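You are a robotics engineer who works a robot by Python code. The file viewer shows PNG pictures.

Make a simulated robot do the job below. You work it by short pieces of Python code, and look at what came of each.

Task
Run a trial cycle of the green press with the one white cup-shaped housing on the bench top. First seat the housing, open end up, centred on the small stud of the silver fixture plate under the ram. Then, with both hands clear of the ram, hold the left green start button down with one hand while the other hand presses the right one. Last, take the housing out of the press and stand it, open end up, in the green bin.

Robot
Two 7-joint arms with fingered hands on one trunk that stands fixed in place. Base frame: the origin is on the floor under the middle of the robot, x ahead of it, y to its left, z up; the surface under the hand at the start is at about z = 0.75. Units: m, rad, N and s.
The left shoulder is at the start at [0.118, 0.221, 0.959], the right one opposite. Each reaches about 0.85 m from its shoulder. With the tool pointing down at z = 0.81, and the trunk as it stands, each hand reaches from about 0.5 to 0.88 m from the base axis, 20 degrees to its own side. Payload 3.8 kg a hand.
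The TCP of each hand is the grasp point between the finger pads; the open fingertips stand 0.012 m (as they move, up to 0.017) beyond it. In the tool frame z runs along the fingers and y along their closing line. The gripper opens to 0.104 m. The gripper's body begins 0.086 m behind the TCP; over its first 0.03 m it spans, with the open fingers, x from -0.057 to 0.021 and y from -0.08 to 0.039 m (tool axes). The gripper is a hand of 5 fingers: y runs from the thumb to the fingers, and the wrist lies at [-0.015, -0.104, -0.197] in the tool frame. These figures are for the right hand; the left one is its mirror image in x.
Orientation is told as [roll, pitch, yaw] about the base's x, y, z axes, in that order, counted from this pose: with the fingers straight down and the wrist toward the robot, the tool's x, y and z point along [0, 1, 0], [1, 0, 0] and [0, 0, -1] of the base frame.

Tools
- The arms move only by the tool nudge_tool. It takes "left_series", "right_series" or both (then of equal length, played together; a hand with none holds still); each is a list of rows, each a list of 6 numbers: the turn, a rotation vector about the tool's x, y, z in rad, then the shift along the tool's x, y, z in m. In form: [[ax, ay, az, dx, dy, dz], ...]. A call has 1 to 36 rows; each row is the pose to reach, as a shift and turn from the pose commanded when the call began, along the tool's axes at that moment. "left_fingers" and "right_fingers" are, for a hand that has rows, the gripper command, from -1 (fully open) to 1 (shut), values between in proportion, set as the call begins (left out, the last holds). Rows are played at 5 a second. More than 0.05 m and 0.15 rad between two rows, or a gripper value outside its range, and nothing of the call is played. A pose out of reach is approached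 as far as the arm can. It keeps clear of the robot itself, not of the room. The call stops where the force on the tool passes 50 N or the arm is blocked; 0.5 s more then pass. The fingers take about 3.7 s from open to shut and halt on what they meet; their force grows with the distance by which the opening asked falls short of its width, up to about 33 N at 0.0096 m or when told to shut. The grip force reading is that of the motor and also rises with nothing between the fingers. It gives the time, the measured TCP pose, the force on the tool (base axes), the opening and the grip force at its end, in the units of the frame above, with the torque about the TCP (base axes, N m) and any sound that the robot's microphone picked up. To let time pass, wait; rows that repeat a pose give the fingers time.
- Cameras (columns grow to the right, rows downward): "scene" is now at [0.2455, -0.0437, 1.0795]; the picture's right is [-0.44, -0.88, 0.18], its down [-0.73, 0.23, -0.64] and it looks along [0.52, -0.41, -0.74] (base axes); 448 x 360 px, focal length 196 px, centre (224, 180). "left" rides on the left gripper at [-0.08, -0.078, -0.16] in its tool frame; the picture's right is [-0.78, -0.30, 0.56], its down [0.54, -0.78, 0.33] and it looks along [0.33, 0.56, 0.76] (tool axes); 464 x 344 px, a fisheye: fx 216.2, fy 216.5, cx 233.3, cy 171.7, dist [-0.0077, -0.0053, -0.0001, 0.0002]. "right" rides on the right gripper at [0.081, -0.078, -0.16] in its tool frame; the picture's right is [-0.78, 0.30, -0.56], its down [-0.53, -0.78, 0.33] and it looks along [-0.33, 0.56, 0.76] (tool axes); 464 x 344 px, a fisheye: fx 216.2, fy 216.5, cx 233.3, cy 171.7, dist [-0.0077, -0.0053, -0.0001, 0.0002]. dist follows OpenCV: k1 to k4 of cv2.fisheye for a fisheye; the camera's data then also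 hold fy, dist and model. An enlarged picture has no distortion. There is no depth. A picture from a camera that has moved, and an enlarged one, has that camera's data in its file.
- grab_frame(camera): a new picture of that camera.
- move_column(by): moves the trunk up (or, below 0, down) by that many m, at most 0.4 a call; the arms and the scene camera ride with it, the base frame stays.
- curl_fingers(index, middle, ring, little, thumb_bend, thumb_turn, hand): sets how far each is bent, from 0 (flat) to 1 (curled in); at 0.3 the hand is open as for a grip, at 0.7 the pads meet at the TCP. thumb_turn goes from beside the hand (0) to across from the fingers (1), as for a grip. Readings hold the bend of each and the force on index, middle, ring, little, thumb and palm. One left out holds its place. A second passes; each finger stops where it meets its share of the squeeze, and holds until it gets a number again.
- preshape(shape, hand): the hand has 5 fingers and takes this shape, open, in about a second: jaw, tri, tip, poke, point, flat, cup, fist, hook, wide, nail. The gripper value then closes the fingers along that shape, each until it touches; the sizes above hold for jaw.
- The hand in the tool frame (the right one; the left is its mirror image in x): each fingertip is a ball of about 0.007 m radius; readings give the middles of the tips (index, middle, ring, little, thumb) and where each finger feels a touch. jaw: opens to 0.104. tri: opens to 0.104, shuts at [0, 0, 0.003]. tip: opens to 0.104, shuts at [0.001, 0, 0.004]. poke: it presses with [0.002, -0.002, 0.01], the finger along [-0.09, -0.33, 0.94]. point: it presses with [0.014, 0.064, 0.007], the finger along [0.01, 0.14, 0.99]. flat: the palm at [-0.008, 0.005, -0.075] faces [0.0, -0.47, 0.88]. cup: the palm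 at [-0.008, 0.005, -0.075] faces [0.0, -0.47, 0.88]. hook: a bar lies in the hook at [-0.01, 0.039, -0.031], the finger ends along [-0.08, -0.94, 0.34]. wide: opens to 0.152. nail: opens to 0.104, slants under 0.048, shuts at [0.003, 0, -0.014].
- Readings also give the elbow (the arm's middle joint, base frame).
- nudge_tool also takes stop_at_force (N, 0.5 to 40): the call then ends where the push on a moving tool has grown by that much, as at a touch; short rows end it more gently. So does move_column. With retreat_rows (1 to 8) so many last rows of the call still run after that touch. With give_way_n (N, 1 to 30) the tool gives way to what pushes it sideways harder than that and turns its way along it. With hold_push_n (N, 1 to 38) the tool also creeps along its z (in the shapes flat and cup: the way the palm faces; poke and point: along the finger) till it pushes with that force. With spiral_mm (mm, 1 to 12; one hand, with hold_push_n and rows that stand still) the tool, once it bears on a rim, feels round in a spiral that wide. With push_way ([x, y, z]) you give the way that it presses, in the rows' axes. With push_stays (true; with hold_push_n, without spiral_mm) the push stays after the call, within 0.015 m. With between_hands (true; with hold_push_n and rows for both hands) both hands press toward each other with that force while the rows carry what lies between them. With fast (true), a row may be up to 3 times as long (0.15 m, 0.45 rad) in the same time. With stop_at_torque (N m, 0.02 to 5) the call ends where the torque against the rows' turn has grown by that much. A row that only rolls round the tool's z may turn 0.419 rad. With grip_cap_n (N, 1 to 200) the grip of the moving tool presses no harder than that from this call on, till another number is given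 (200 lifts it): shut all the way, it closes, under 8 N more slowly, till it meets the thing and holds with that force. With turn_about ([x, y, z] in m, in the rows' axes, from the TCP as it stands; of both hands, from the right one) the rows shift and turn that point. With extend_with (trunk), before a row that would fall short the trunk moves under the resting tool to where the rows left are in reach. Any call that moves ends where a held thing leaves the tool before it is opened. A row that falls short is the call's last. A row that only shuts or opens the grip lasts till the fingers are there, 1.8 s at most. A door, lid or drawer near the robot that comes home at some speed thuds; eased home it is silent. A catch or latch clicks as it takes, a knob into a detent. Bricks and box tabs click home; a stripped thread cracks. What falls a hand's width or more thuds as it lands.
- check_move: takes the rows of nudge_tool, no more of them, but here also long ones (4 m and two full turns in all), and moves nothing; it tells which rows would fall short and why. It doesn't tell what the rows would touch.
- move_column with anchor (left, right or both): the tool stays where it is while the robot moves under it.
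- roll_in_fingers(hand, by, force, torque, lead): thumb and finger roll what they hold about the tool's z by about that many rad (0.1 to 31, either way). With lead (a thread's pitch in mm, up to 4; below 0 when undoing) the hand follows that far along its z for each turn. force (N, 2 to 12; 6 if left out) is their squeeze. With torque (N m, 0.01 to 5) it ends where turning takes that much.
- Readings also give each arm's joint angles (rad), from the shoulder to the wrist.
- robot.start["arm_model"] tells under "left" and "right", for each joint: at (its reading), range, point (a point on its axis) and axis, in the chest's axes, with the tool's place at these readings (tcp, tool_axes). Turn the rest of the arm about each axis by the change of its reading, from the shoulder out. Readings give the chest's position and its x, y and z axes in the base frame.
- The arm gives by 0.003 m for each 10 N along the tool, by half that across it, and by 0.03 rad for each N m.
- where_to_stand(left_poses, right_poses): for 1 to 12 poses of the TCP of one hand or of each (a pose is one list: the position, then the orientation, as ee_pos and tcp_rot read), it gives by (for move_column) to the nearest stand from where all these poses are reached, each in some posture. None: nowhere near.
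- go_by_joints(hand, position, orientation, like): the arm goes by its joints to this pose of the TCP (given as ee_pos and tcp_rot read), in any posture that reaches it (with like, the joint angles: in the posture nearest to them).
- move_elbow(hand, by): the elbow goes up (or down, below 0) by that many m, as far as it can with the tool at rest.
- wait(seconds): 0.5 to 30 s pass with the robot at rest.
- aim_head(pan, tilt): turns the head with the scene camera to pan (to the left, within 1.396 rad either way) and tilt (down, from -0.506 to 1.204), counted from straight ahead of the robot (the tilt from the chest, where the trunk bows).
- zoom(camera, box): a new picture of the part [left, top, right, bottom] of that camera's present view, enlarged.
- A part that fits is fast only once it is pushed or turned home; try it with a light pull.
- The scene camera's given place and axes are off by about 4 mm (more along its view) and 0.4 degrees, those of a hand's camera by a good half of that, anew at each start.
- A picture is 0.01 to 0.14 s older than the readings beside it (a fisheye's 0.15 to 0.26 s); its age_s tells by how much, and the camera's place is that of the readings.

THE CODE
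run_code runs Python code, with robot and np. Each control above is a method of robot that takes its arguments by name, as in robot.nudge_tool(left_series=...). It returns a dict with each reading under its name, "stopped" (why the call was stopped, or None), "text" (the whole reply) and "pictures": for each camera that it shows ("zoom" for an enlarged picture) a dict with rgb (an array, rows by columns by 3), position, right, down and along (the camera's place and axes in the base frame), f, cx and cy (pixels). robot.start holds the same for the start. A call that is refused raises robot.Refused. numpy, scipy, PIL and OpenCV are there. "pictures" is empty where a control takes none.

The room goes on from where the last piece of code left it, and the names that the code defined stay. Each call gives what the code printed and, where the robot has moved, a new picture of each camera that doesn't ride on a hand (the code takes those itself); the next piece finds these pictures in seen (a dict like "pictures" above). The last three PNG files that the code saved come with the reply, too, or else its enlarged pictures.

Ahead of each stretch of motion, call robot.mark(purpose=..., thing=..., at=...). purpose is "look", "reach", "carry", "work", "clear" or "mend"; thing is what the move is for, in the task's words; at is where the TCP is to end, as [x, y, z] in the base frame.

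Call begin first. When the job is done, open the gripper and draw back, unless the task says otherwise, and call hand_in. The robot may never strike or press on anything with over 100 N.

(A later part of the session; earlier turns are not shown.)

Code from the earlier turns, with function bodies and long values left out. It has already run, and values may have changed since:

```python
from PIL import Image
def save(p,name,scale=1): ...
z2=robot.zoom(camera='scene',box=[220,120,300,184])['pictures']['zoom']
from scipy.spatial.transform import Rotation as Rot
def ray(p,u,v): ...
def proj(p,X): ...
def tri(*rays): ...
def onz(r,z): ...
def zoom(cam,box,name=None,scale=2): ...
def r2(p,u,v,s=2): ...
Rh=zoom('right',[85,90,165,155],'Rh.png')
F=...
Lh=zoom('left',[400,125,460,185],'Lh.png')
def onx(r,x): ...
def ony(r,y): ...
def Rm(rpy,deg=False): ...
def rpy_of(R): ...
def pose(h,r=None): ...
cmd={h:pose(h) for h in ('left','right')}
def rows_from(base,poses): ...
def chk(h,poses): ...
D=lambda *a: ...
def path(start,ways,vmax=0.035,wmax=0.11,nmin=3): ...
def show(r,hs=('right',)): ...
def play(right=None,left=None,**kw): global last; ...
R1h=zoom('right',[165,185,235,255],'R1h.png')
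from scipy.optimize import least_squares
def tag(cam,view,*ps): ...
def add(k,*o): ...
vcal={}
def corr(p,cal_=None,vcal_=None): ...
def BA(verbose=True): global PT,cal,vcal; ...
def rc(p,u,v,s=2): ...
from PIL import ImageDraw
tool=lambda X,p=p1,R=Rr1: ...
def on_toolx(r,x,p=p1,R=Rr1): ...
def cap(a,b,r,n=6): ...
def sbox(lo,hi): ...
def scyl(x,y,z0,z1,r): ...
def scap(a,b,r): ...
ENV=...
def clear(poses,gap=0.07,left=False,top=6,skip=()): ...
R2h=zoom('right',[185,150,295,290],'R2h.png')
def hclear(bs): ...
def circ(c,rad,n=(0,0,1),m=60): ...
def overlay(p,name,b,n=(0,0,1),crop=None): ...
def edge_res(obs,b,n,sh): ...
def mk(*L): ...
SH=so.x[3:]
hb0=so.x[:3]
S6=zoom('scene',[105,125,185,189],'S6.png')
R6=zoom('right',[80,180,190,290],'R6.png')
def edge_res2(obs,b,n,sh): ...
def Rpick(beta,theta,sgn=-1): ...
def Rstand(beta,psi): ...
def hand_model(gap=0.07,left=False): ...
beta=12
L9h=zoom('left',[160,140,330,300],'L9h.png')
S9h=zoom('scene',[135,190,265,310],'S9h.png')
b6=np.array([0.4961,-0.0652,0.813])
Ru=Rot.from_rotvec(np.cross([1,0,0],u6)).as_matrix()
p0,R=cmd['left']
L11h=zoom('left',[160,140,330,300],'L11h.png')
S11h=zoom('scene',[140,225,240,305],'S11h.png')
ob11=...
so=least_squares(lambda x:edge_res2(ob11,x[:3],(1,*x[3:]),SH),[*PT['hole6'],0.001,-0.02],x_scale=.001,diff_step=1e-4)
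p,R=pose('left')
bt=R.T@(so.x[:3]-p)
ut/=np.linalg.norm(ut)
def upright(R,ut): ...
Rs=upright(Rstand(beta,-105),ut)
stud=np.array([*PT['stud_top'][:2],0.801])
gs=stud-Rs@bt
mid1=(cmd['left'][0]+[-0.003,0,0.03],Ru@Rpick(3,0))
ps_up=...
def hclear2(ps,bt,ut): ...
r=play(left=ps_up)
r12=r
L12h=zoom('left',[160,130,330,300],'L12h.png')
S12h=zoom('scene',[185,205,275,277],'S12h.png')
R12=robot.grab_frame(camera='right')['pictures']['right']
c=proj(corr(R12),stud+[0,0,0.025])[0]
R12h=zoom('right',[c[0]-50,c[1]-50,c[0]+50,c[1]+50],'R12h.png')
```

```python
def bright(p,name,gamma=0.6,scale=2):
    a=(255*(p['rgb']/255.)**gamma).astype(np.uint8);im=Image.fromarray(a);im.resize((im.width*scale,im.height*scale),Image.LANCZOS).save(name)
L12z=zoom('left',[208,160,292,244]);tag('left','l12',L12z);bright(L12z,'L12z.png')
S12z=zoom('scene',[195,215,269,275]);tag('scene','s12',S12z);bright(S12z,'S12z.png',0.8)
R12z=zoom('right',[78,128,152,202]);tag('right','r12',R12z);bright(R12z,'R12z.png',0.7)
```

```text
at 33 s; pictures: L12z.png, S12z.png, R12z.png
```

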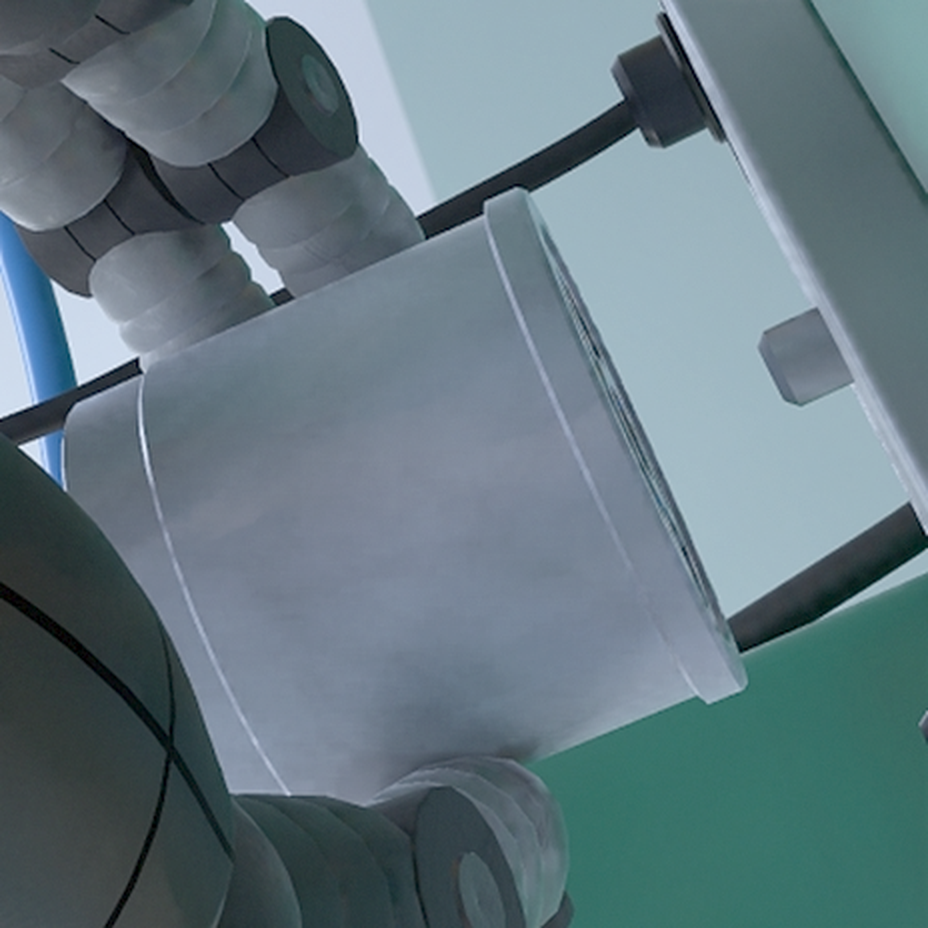

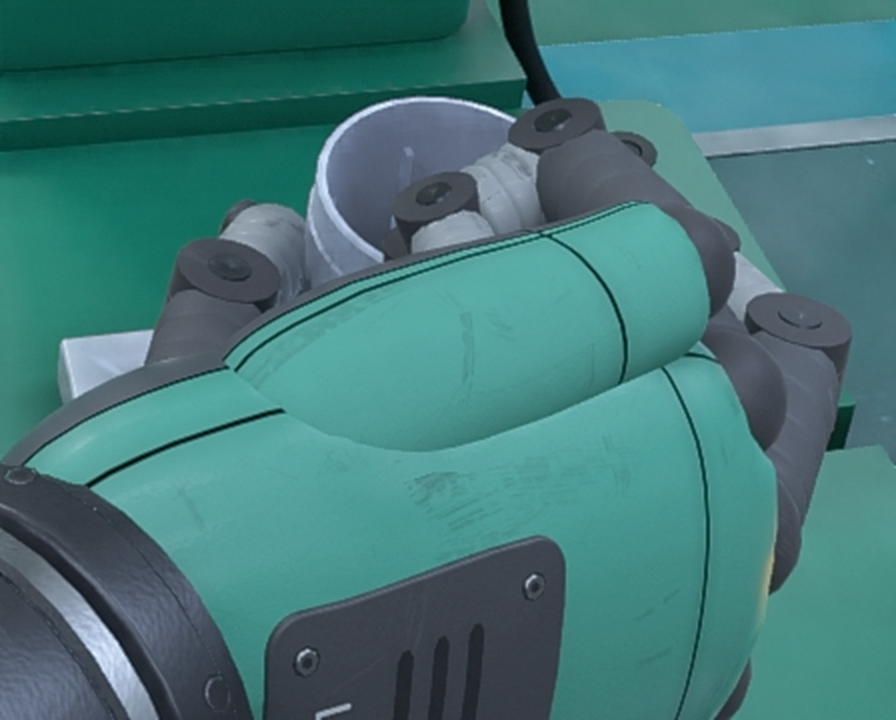

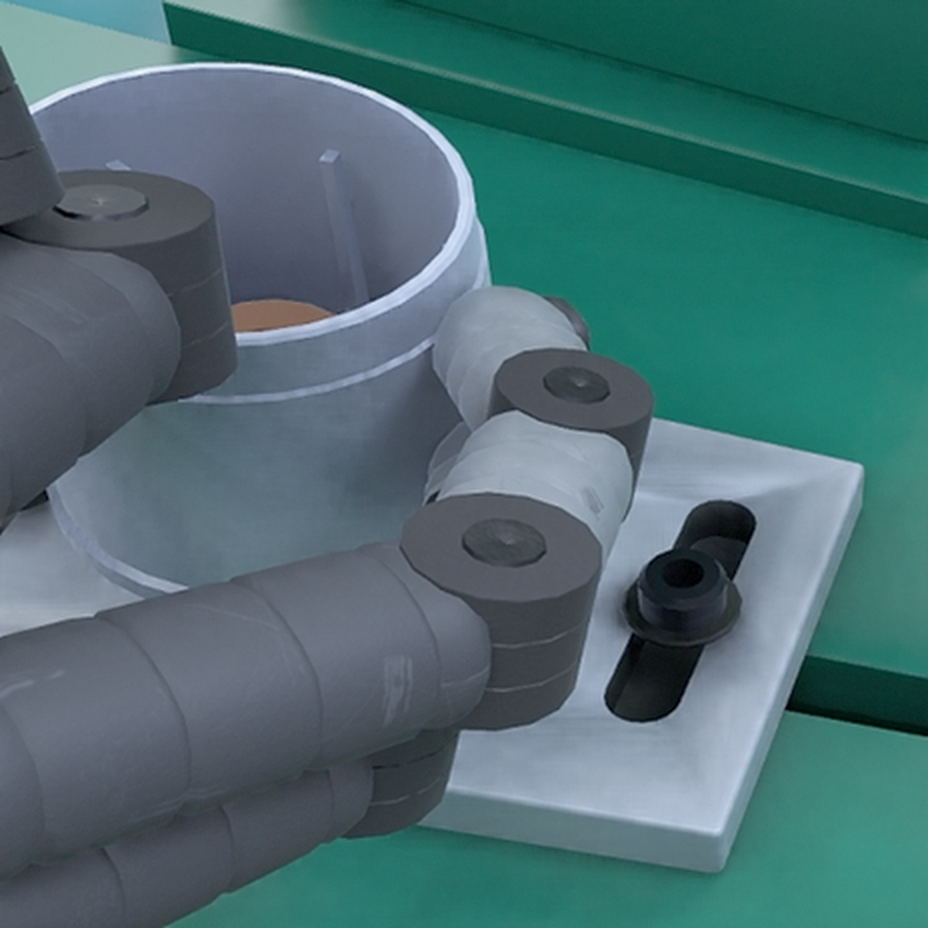

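```python
add('stud_top',(L12z,771,372));add('boltR',(L12z,630,104),(R12z,682,573));add('plate_FR',(L12h,504,49),(R12z,722,833));add('plate_BL',(L12h,794,624),(S12z,60,341));add('plate_FL',(L12h,716,456));add('plate_BR',(R12z,862,464));add('boltL',(L12h,679,489));add('slotR',(S12z,884,446))
BA(False);print({k:PT[k] for k in('stud_top','plate_FL','plate_FR')},{k:vcal[k] for k in('l12','r12','s12')})
ob12=mk((L12z,'bot',[(524,189),(747,684),(646,430)]),(L12z,'side',[(350,276),(460,227),(600,734),(680,702)]),(L12z,'top',[(62,450)]),
(S12z,'top',[(315,175),(345,119),(425,96),(490,107),(345,237)]),(R12z,'top',[(60,89),(140,67),(225,62),(330,77),(420,118),(474,200),(430,288),(340,333),(250,346)]),(R12z,'bot',[(85,554),(130,591)]))
so=least_squares(lambda x:edge_res2(ob12,x[:3],(*x[3:],1),SH),[0.556,-0.154,0.819,0.001,0.001],x_scale=.001,diff_step=1e-4,loss='soft_l1');print(so.x,so.fun.round(1))
so2=least_squares(lambda x:edge_res2(ob12,x[:3],(*(x[3:]-1),1),SH),[0.556,-0.154,0.819,1,1],x_scale=[.001,.001,.001,.02,.02],diff_step=1e-4,loss='soft_l1');print(so2.x,so2.fun.round(1))
b12=so2.x[:3];u12=np.r_[so2.x[3:]-1,1];print('offset',PT['stud_top']-b12)
print('stud reproj',proj(corr(L12z),PT['stud_top'])*2, proj(corr(L12z),[*PT['stud_top'][:2],b12[2]])*2, proj(corr(L12z),b12)*2)
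overlay(L12z,'o1.png',b12,u12);overlay(R12z,'o2.png',b12,u12)
```

```text
rms 0.6070989042580353 max 3.2502474731044884
scene [ 0.0014 -0.0002  0.0015 -0.001  -0.0067  0.0004]
left [-0.0024 -0.0003 -0.0038 -0.0004 -0.0022  0.0032]
right [-0.     -0.002  -0.0031 -0.0044  0.0004  0.0035]
{'stud_top': array([ 0.5556, -0.1529,  0.8079]), 'plate_FL': array([ 0.5262, -0.1002,  0.8014]), 'plate_FR': array([ 0.5261, -0.2078,  0.8013])} {'l12': array([ 0.    , -0.0001,  0.    , -0.0005,  0.    , -0.0004]), 'r12': array([-0.0003, -0.0001, -0.0002,  0.0003, -0.001 ,  0.0004]), 's12': array([ 0.    , -0.    ,  0.0001,  0.0004,  0.0001,  0.0001])}
[ 0.5543 -0.1523  0.8206 -0.0473 -0.0062] [ 0.2  0.9  0.1  0.   0.1 -0.3 -0.2  0.8  1.   0.6  2.3  3.4  0.8  1.
  0.5  0.4  1.1  2.   2.3  0.2  0.7  0.5  0.4  0.8]
[ 0.5543 -0.1523  0.8206  0.9521  0.9933] [ 0.2  1.   0.2  0.   0.1 -0.3 -0.2  0.8  0.9  0.7  2.3  3.4  0.8  1.
  0.5  0.4  1.2  2.   2.4  0.3  0.6  0.6  0.4  0.8]
offset [ 0.0013 -0.0007 -0.0127]
stud reproj [[770.3189 371.1304]] [[634.4832 434.4117]] [[631.6691 431.9657]]
at 33 s; pictures: o1.png, o2.png
```

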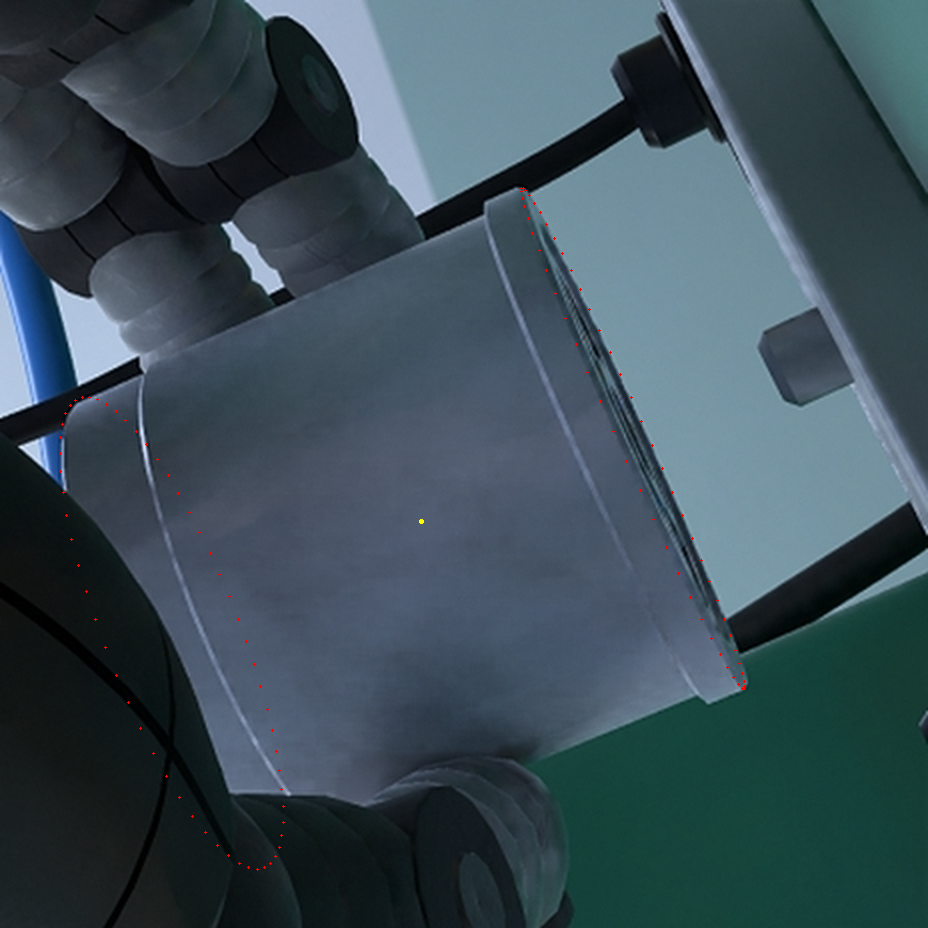

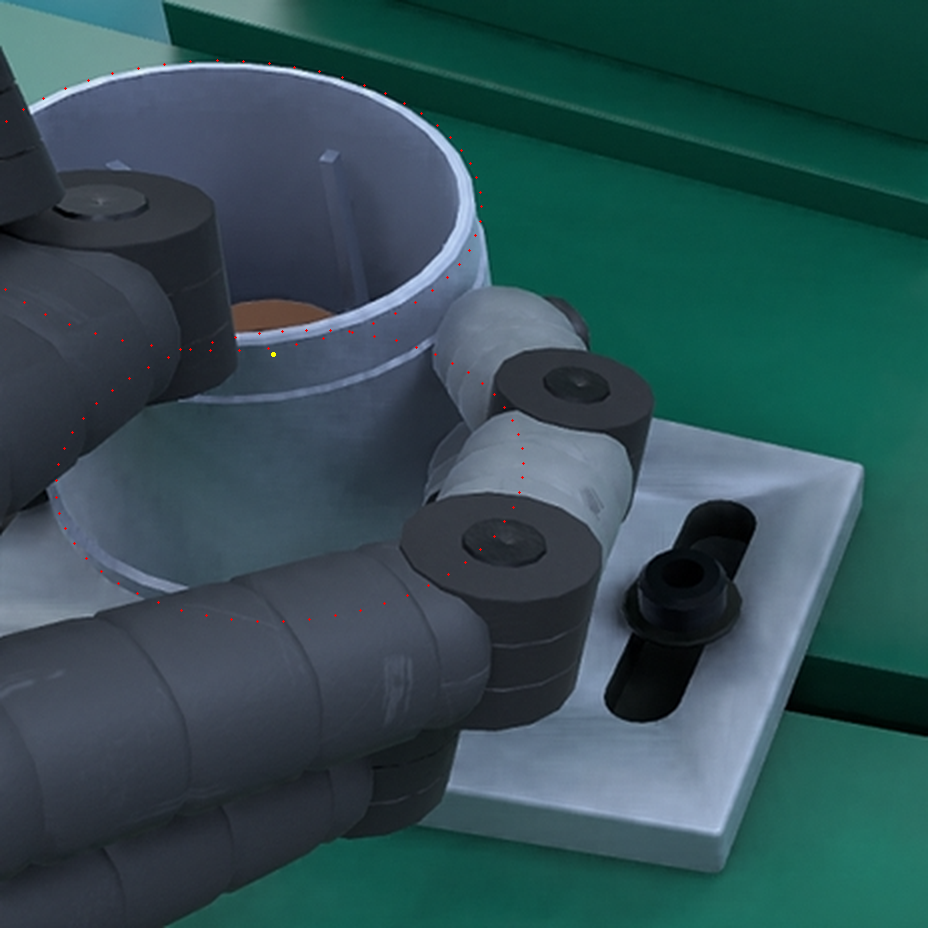

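```python
def sres(obs,b,n,sh):
    H,rt,rb,hi,rs=sh;n=np.array(n,float);n/=np.linalg.norm(n);res=[]
    for kind,(o,d) in obs:
        if kind=='in':res+=list(np.cross(b+hi*n-o,d));continue
        if kind=='hole':res+=list(np.cross(b-o,d));continue
        if kind in('side','fside'):
            m=np.cross(d,n);res.append(abs((b-o)@m)/np.linalg.norm(m)-(rs if kind=='side' else rb));continue
        c=b+(H if kind=='top' else 0)*n;rad=rt if kind=='top' else rb
        C=circ(c,rad,n,400)-o;C=C-np.outer(C@d,d)
        A,B=C[:-1],C[1:];t=np.clip(-(A*(B-A)).sum(1)/((B-A)**2).sum(1),0,1)
        dist=np.linalg.norm(A+t[:,None]*(B-A),axis=1).min()
        X=o+d*((c-o)@n)/(d@n);res.append(dist*np.sign(np.linalg.norm(X-c)-rad))
    return np.array(res)/0.0002
D0=[(R1h,'top',[(252,355),(734,355),(490,150),(490,583),(300,235),(670,222),(318,515),(670,517)]),(R1h,'bot',[(450,781),(330,748),(570,750),(260,675)]),(R1h,'in',[(475,467)]),
 (R2h,'top',[(236,315),(529,340),(370,196),(395,459)]),(R2h,'bot',[(340,576),(260,550),(410,557)]),(R2h,'in',[(359,389)]),
 (z2,'top',[(509,335),(705,385),(575,293),(640,430)]),(z2,'bot',[(500,559),(570,576),(615,564)]),(Rh,'top',[(569,610),(751,632),(645,546),(675,694)]),(Lh,'top',[(430,420),(697,420),(565,352),(560,491)])]
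D9=[(S9h,'hole',[(380,549)]),(L9h,'hole',[(598,362)]),(L9h,'top',[(391,395),(402,448),(425,487)]),(L9h,'side',[(465,326),(570,487)]),(S9h,'top',[(370,377)]),(S9h,'bot',[(375,607),(461,530),(297,560)]),(S9h,'side',[(295,480),(447,460)]),
(R6,'hole',[(449,587)]),(R6,'top',[(510,226),(620,247),(690,290)]),(R6,'side',[(345,405),(665,460)]),(R6,'fside',[(268,542),(634,592)]),(S6,'hole',[(436,478)]),(S6,'bot',[(430,584),(591,470),(300,548)]),(S6,'top',[(385,187)])]
D12=[(L12z,'bot',[(646,430),(623,440)]),(L12z,'fside',[(502,194),(725,697)]),(L12z,'side',[(350,276),(460,227),(600,734),(680,702)]),(L12z,'top',[(62,450)]),
(S12z,'top',[(315,175),(345,119),(425,96),(490,107),(345,237)]),(R12z,'top',[(60,89),(140,67),(225,62),(330,77),(420,118),(474,200),(430,288),(340,333),(250,346)]),(R12z,'bot',[(85,554),(130,591)]),(R12z,'side',[(488,265)])]
o0,o9,o12=mk(*D0),mk(*D9),mk(*D12)
def f(x): return np.r_[sres(o0,x[5:8],(0,0,1),x[:5]),sres(o9,x[8:11],(1,*x[11:13]),x[:5]),sres(o12,x[13:16],(*x[16:18],1),x[:5])]
so=least_squares(f,[*SH,0.0219,*hb0,*b6,-0.02,-0.04,*b12,-0.04,-0.006],x_scale=.001,loss='soft_l1');x=so.x
sd=np.sqrt(np.diag(np.linalg.inv(so.jac.T@so.jac)))
print(x[:5],x[5:8],x[8:13],x[13:],sd[13:],so.fun[-26:].round(1));SH5=x[:5];b12=x[13:16];u12=np.r_[x[16:],1];print(PT['stud_top']-b12)
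```

```text
[0.0437 0.0214 0.0227 0.0208 0.0219] [ 0.4886 -0.3576  0.7501] [ 0.4957 -0.0655  0.8142 -0.0261 -0.041 ] [ 0.5543 -0.1523  0.8206 -0.054  -0.0041] [0.0002 0.0002 0.0002 0.0059 0.0045] [ 0.7 -1.   1.6  0.4 -0.2  0.  -0.3 -0.3 -1.  -0.8  1.   2.4  3.5 -1.3
  0.9  0.5 -0.4 -0.9 -1.4 -1.2  0.3  0.5 -1.  -0.5  0.6 -1.2]
[ 0.0012 -0.0006 -0.0127]
at 33 s; pictures: none, as the robot has not moved
```

```python
def corrected(h,b,u,bnew):
    pm,Rmm=pose(h);pc,Rc_=cmd[h];u=np.array(u)/np.linalg.norm(u)
    a=np.cross(u,[0,0,1]);Q=Rot.from_rotvec(a/(np.linalg.norm(a)+1e-12)*np.arccos(u[2])).as_matrix()
    pnew=np.array(bnew)+Q@(pm-b)
    return pc+(pnew-pm),Q@Rc_
tgt=corrected('left',b12,u12,PT['stud_top']+[0,0,0.002])
r=play(left=path(cmd['left'],[tgt],vmax=0.004),stop_at_force=3);r13=r
L13z=zoom('left',[208,160,292,244]);tag('left','l13',L13z);bright(L13z,'L13z.png')
S13z=zoom('scene',[195,215,269,275]);tag('scene','s13',S13z);bright(S13z,'S13z.png',0.8)
R13z=zoom('right',[78,128,152,202]);tag('right','r13',R13z);bright(R13z,'R13z.png',0.7)
pa,Ra=pose('left',r12);pb,Rb_=pose('left',r13);print('pred',pb+Rb_@Ra.T@(b12-pa),Rb_@Ra.T@u12)
```

```text
t 33.8 stopped None
  left ee_pos [0.5547, -0.154, 0.8355]
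  left tcp_rot [1.302, -0.028, -1.832]
  left contact_force [0.4, -0.5, -1.0]
  left torque [0.02, -0.03, -0.01]
  left finger_gap 0.0387
  left gripper_force 8.1
  left bend [0.55, 0.56, 1.0, 1.0, 0.55, 1.0]
  left finger forces [4.2, 3.7, 0.0, 0.0, 8.0, 0.0]
  left fingertips [[-0.0088, 0.0258, 0.004], [0.008, 0.0254, 0.0037], [0.0256, -0.0042, -0.0666], [0.0371, -0.0063, -0.0697], [-0.0008, -0.0288, 0.0023]]
  left joint angles [1.607, 0.456, -1.424, 2.087, 0.176, -0.735, -0.264]
  left elbow [0.3793, 0.322, 0.8594]
  left_touch [[-0.0086, 0.021, 0.0041], [0.0079, 0.0199, 0.0024], None, None, [-0.0013, -0.0236, 0.003]]
  left joints allow a turn about the tool's z of [2.443, -1.047]
pred [ 0.5563 -0.1527  0.8102] [0.0022 0.0005 1.0015]
at 34 s; pictures: scene, L13z.png, S13z.png, R13z.png
```

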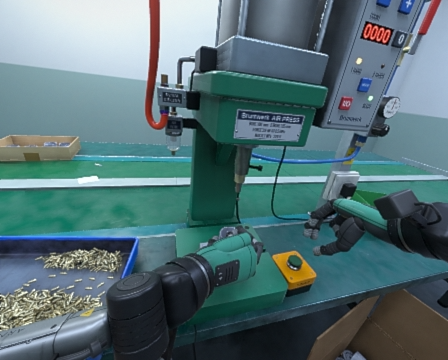

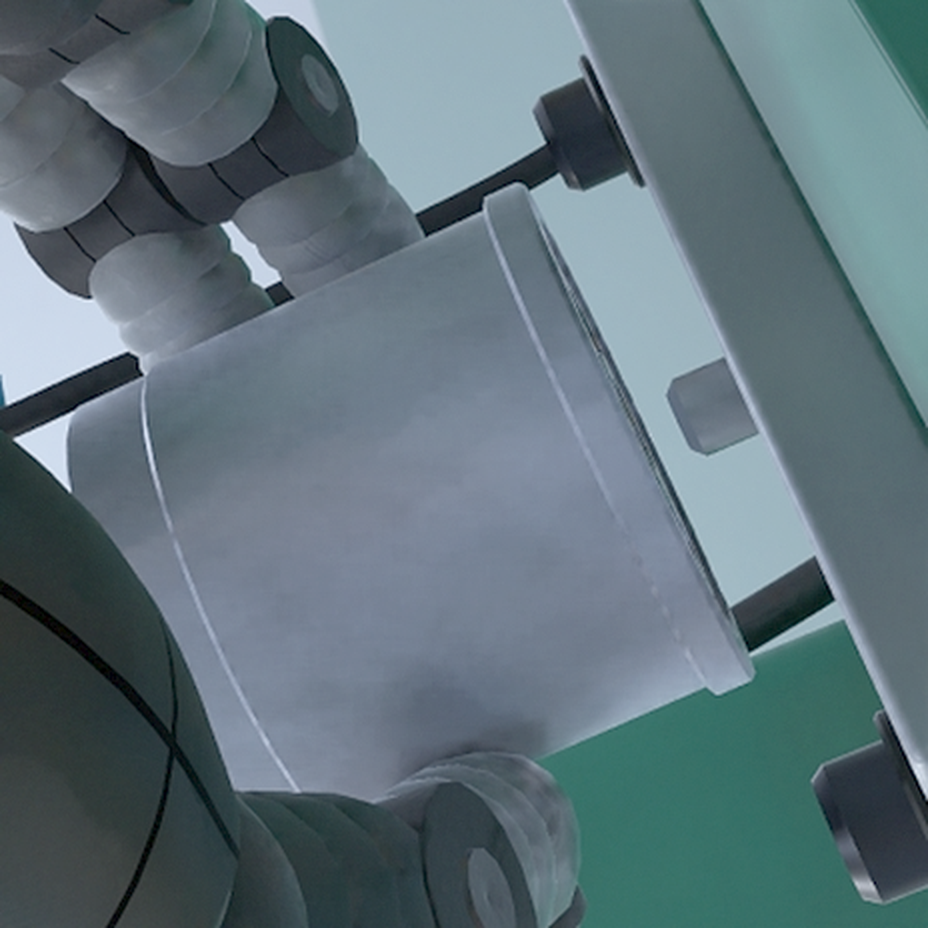

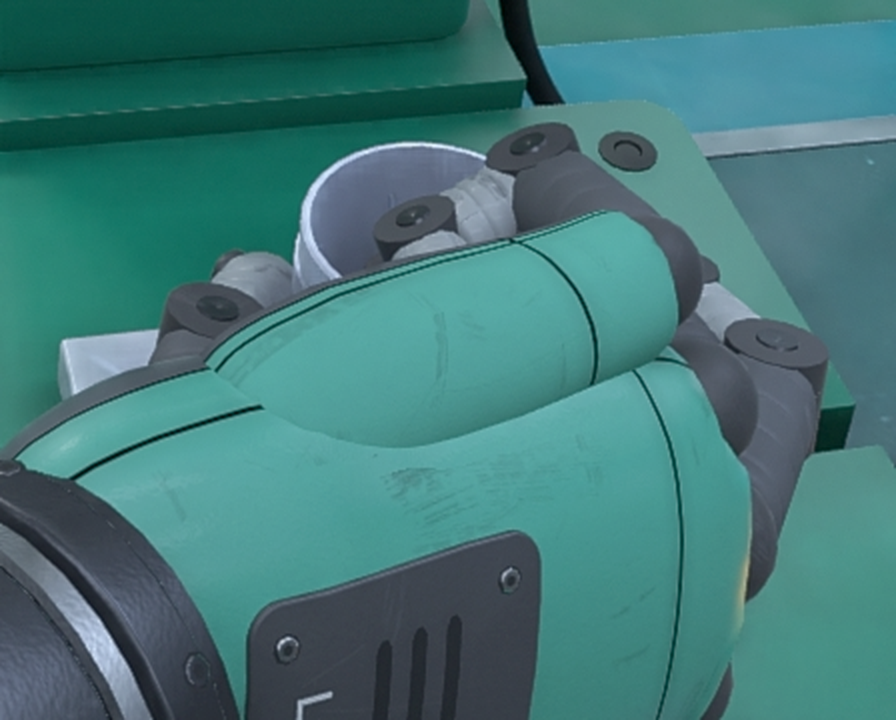

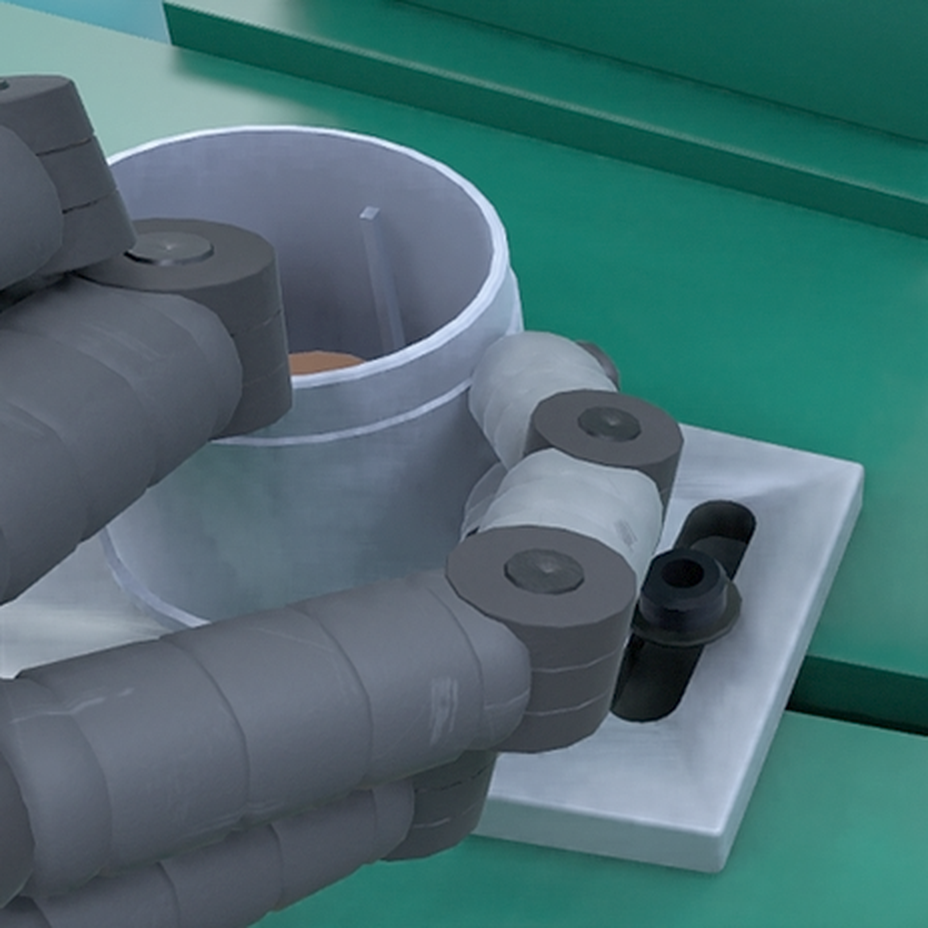

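```python
add('stud_top',(L13z,679,421));add('boltR',(L13z,551,146),(R13z,682,573));add('boltL',(L13z,836,842));add('plate_FR',(R13z,722,833));add('plate_BR',(R13z,862,464));add('plate_BL',(S13z,60,341));add('slotR',(S13z,884,446))
BA(False);print(PT['stud_top'],PT['plate_FL'])
D13=[(L13z,'bot',[(642,425),(627,432)]),(L13z,'fside',[(500,190),(735,687)]),(L13z,'side',[(350,273),(460,222),(600,731),(680,698)]),(L13z,'top',[(67,450)]),
(S13z,'top',[(300,218),(330,164),(410,141),(470,150),(325,274)]),(R13z,'top',[(130,148),(200,131),(275,125),(370,139),(460,176),(509,255),(468,334),(380,373),(300,388)]),(R13z,'bot',[(130,594),(175,629)]),(R13z,'side',[(521,305)])]
o13=mk(*D13)
so=least_squares(lambda x:sres(o13,x[:3],(*x[3:],1),SH5),[0.556,-0.153,0.81,0.001,0.001],x_scale=.001,loss='soft_l1');print(so.x,so.fun.round(1))
b13=so.x[:3];u13=np.r_[so.x[3:],1];print(PT['stud_top']-b13)
```

```text
rms 0.6417939604737866 max 3.1790297967964016
scene [ 0.0013  0.0001  0.0018 -0.0014 -0.0067  0.0004]
left [-0.0025  0.0001 -0.0033 -0.0002 -0.0017  0.0026]
right [-0.0001 -0.0018 -0.0025 -0.0046  0.      0.0036]
[ 0.5559 -0.153   0.807 ] [ 0.5265 -0.1002  0.8006]
[ 0.5562 -0.1546  0.8102 -0.0109  0.0212] [-2.2  2.8  2.3  1.5  0.2  0.9  1.2  1.3  2.   7.8  0.9 -5.  -7.1  9.3
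  0.1 -0.3  0.  -1.2  0.2  1.2  3.   0.4 -0.3 -1.3 -1.7  1.2]
[-0.0003  0.0017 -0.0031]
at 34 s; pictures: none, as the robot has not moved
```

```python
def marks(p,Dset,name,b=None,u=None):
    a=(255*(p['rgb']/255.)**0.7).astype(np.uint8);im=Image.fromarray(a);im=im.resize((im.width*2,im.height*2),Image.LANCZOS);d=ImageDraw.Draw(im)
    for q,k,pts in Dset:
        if q is p:
            for x in pts:d.ellipse([x[0]-2,x[1]-2,x[0]+2,x[1]+2],fill='yellow')
    if b is not None:
        u=np.array(u)/np.linalg.norm(u)
        for h,rad in[(0,SH5[2]),(SH5[0],SH5[1])]:
            for x in proj(corr(p),circ(np.array(b)+h*u,rad,u))*2+0.5: d.ellipse([x[0]-1,x[1]-1,x[0]+1,x[1]+1],fill='red')
    for k in('stud_top','boltL','boltR','plate_FL','plate_FR','plate_BL','plate_BR','slotR'):
        x=proj(corr(p),PT[k])[0]*2+.5;d.ellipse([x[0]-2,x[1]-2,x[0]+2,x[1]+2],fill='cyan')
    im.save(name)
for p,n in((L13z,'o1.png'),(S13z,'o2.png'),(R13z,'o3.png')):marks(p,D13,n,b13,u13)
print({k:vcal[k] for k in('l12','r12','s12','l13','r13','s13')})
for a,b in((S12z,S13z),(R12z,R13z)):print(a['position'],b['position'],a['along'],b['along'])
```

```text
{'l12': array([ 0.0007, -0.0004, -0.0003,  0.0002,  0.0013, -0.0008]), 'r12': array([-0.0003, -0.0001, -0.0001,  0.0001, -0.0009,  0.0003]), 's12': array([ 0.    , -0.    ,  0.0001,  0.0003,  0.0001,  0.0001]), 'l13': array([-0.0009,  0.0003,  0.0003, -0.0007, -0.0019,  0.0004]), 'r13': array([-0.0003, -0.0001, -0.0001,  0.0001, -0.0009,  0.0003]), 's13': array([ 0.0001, -0.    ,  0.0001,  0.0002,  0.0002,  0.0001])}
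[ 0.2712 -0.0276  1.1112] [ 0.2712 -0.0275  1.1112] [ 0.858  -0.2965 -0.4194] [ 0.858  -0.2965 -0.4194]
[ 0.3909 -0.249   1.0176] [ 0.3909 -0.249   1.0176] [ 0.6935 -0.2688 -0.6684] [ 0.6936 -0.2688 -0.6684]
at 34 s; pictures: o1.png, o2.png, o3.png
```

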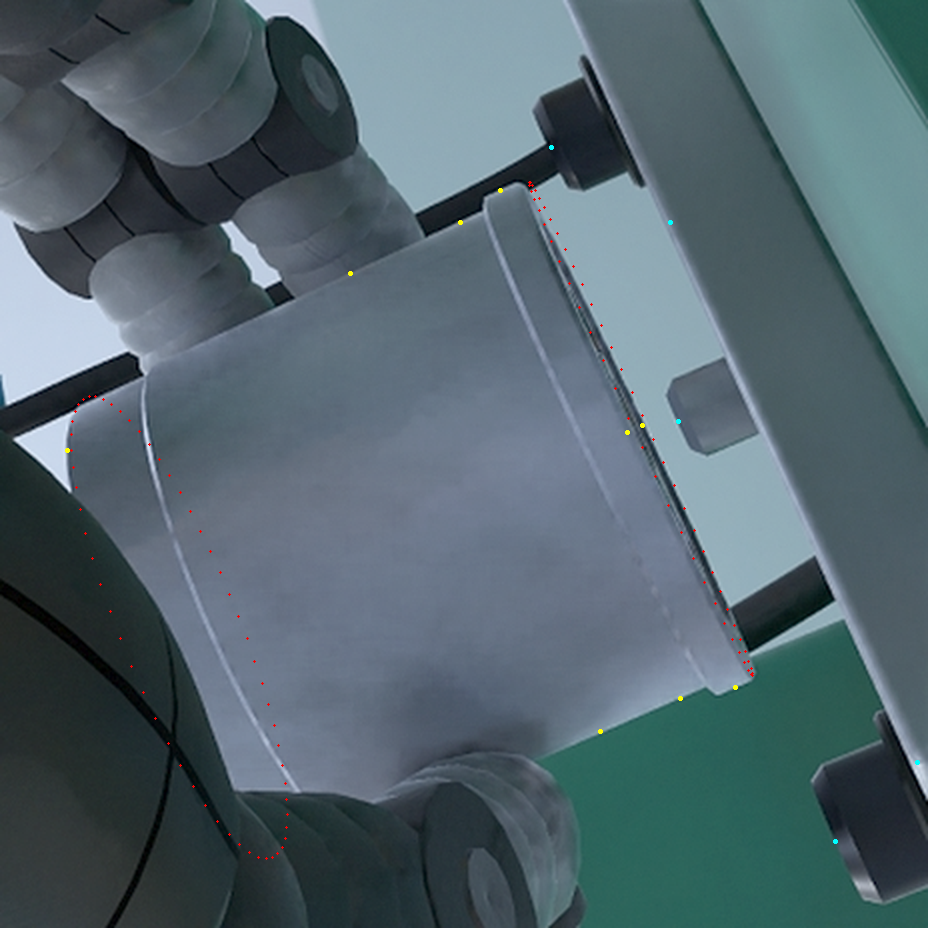

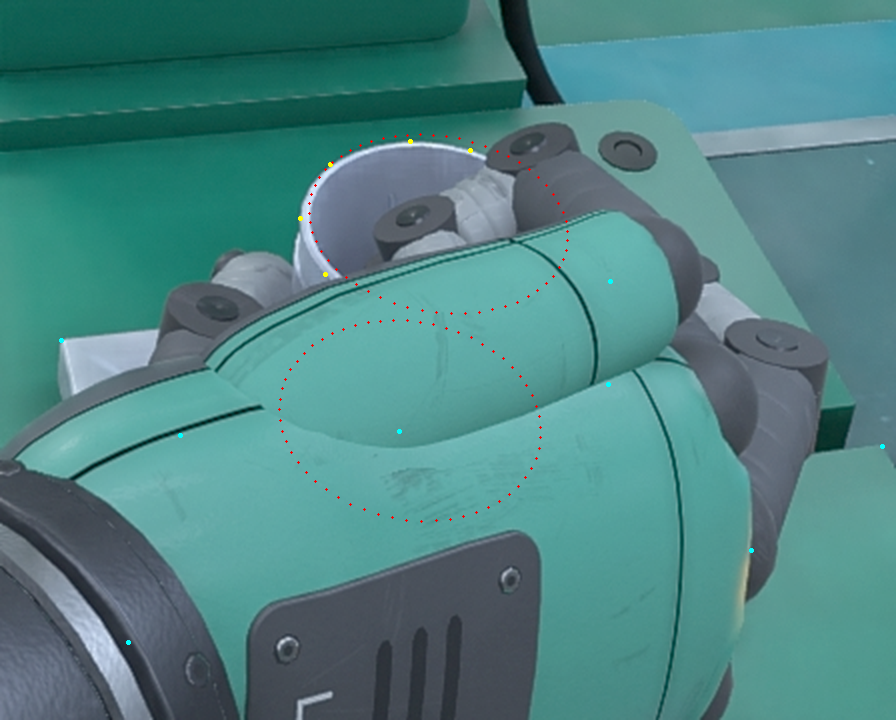

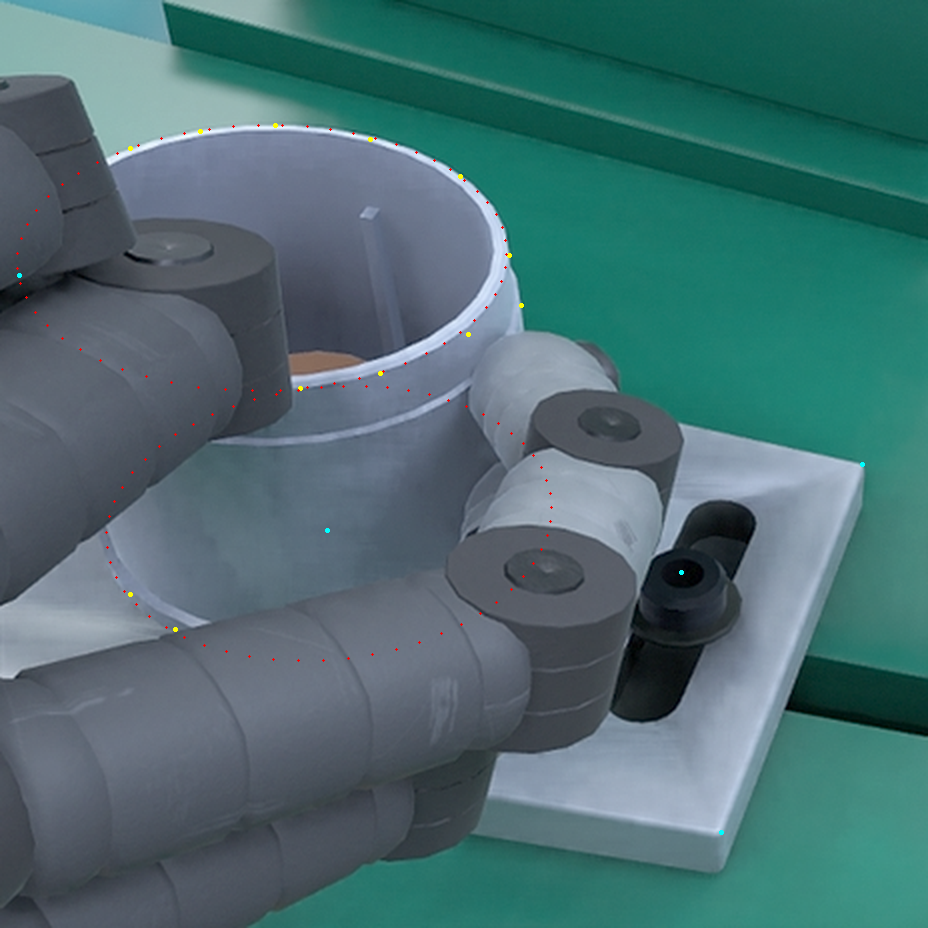

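```python
for k in F:F[k]=[o for o in F[k] if o[0]['view'] not in('l13','r13','s13')]
L14z=zoom('left',[208,160,292,244]);tag('left','l14',L14z);bright(L14z,'L14z.png')
S14z=zoom('scene',[195,215,269,275]);tag('scene','s14',S14z);bright(S14z,'S14z.png',0.8)
R14z=zoom('right',[78,128,152,202]);tag('right','r14',R14z);bright(R14z,'R14z.png',0.7)
for a,b in((L13z,L14z),(S13z,S14z),(R13z,R14z)):print(a['position'],b['position'],a['age_s'],b['age_s'],abs(a['rgb'].astype(float)-b['rgb']).mean())
```

```text
[ 0.404  -0.0339  0.7981] [ 0.404  -0.0339  0.7981] 0.196 0.196 5.412357870095125
[ 0.2712 -0.0275  1.1112] [ 0.2712 -0.0275  1.1112] 0.034 0.034 0.797265625
[ 0.3909 -0.249   1.0176] [ 0.3909 -0.249   1.0176] 0.226 0.226 0.808257778438367
at 34 s; pictures: L14z.png, S14z.png, R14z.png
```

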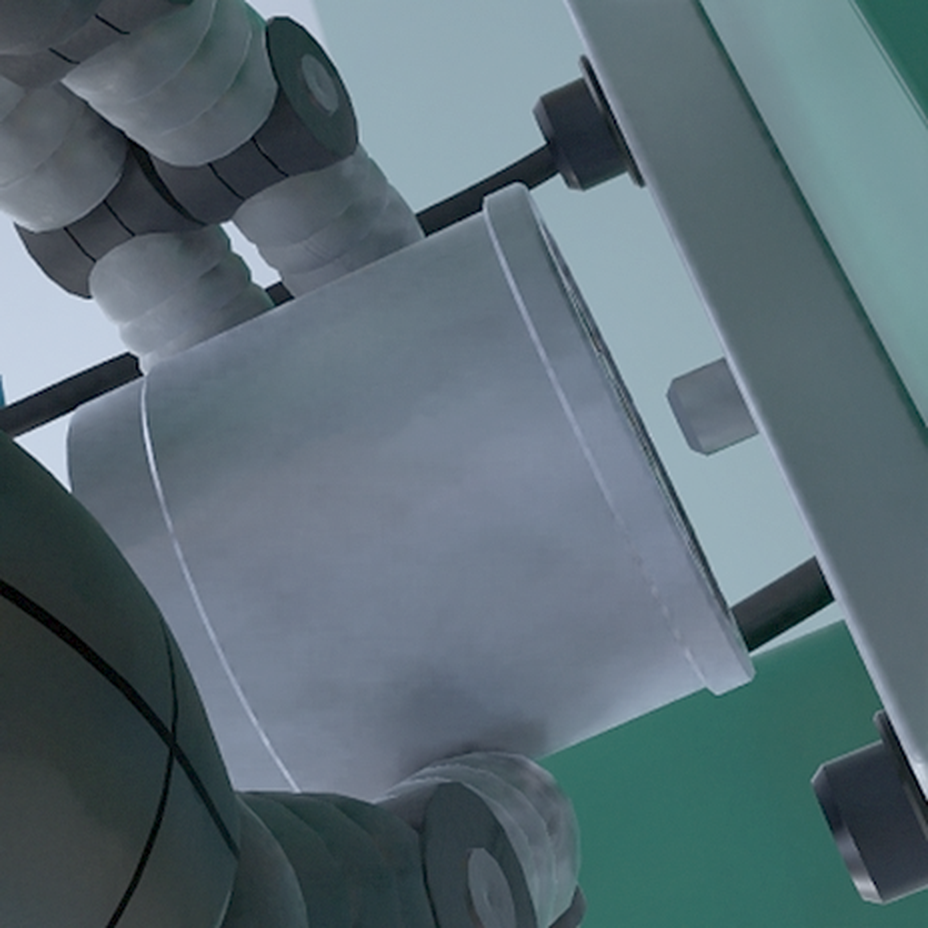

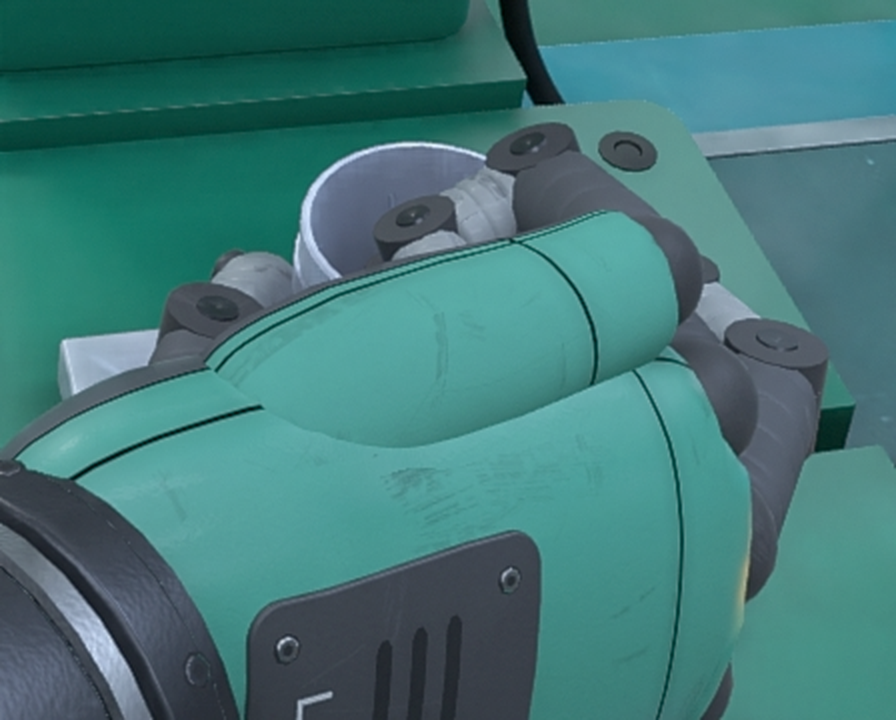

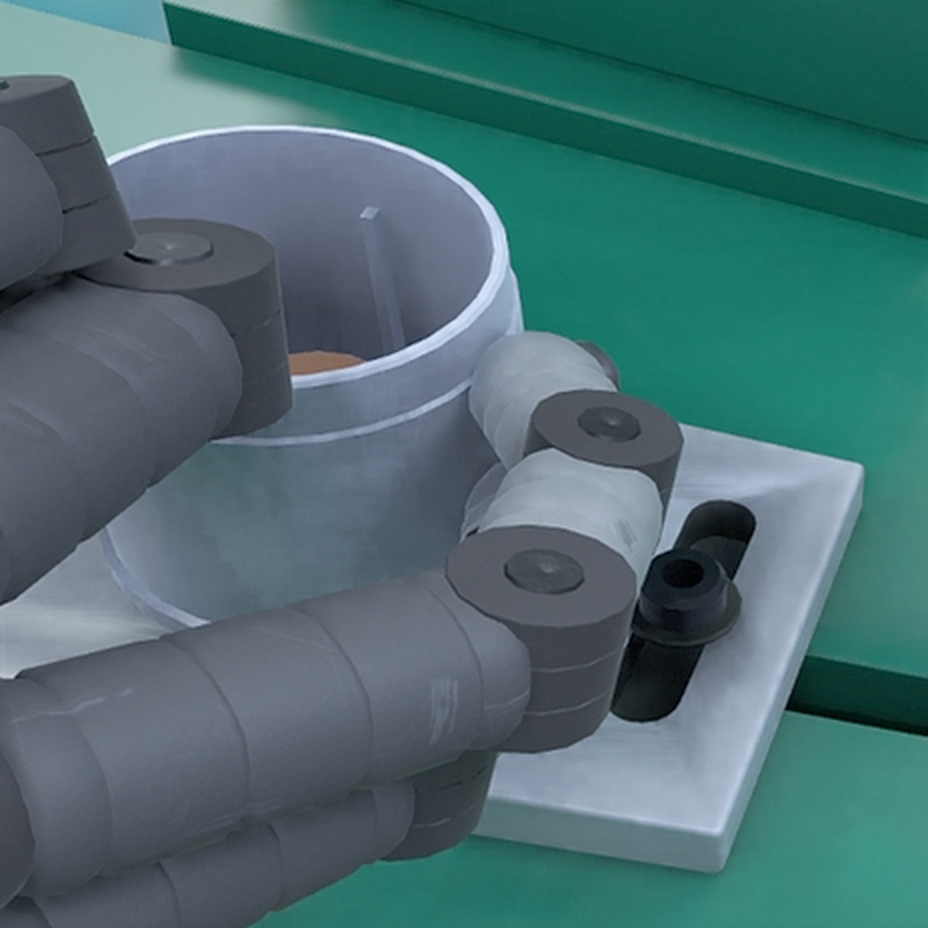

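```python
r=robot.wait(seconds=0.5);last=r;r14=r;show(r,('left',))
L14z=zoom('left',[208,160,292,244]);tag('left','l14',L14z);bright(L14z,'L14z.png')
S14z=zoom('scene',[195,215,269,275]);tag('scene','s14',S14z);bright(S14z,'S14z.png',0.8)
R14z=zoom('right',[78,128,152,202]);tag('right','r14',R14z);bright(R14z,'R14z.png',0.7)
```

```text
t 34.3 stopped None
  left ee_pos [0.5546, -0.1539, 0.8357]
  left tcp_rot [1.302, -0.028, -1.832]
  left contact_force [0.4, 0.1, 0.3]
  left torque [0.02, 0.02, 0.03]
  left finger_gap 0.0387
  left gripper_force 8.1
  left bend [0.55, 0.56, 1.0, 1.0, 0.55, 1.0]
  left finger forces [4.2, 3.8, 0.0, 0.1, 8.0, 0.0]
  left fingertips [[-0.0088, 0.0258, 0.004], [0.008, 0.0254, 0.0037], [0.0256, -0.0042, -0.0666], [0.0371, -0.0063, -0.0697], [-0.0008, -0.0288, 0.0023]]
  left joint angles [1.609, 0.456, -1.422, 2.087, 0.176, -0.735, -0.264]
  left elbow [0.377, 0.3233, 0.8614]
  left_mean force [0.16, 0.25, -0.16]
  left_touch [[-0.0094, 0.021, 0.0046], [0.0083, 0.0203, 0.002], None, None, [-0.0003, -0.0226, 0.0032]]
  right_mean force [-0.27, -0.09, 0.05]
at 34 s; pictures: scene, L14z.png, S14z.png, R14z.png
```

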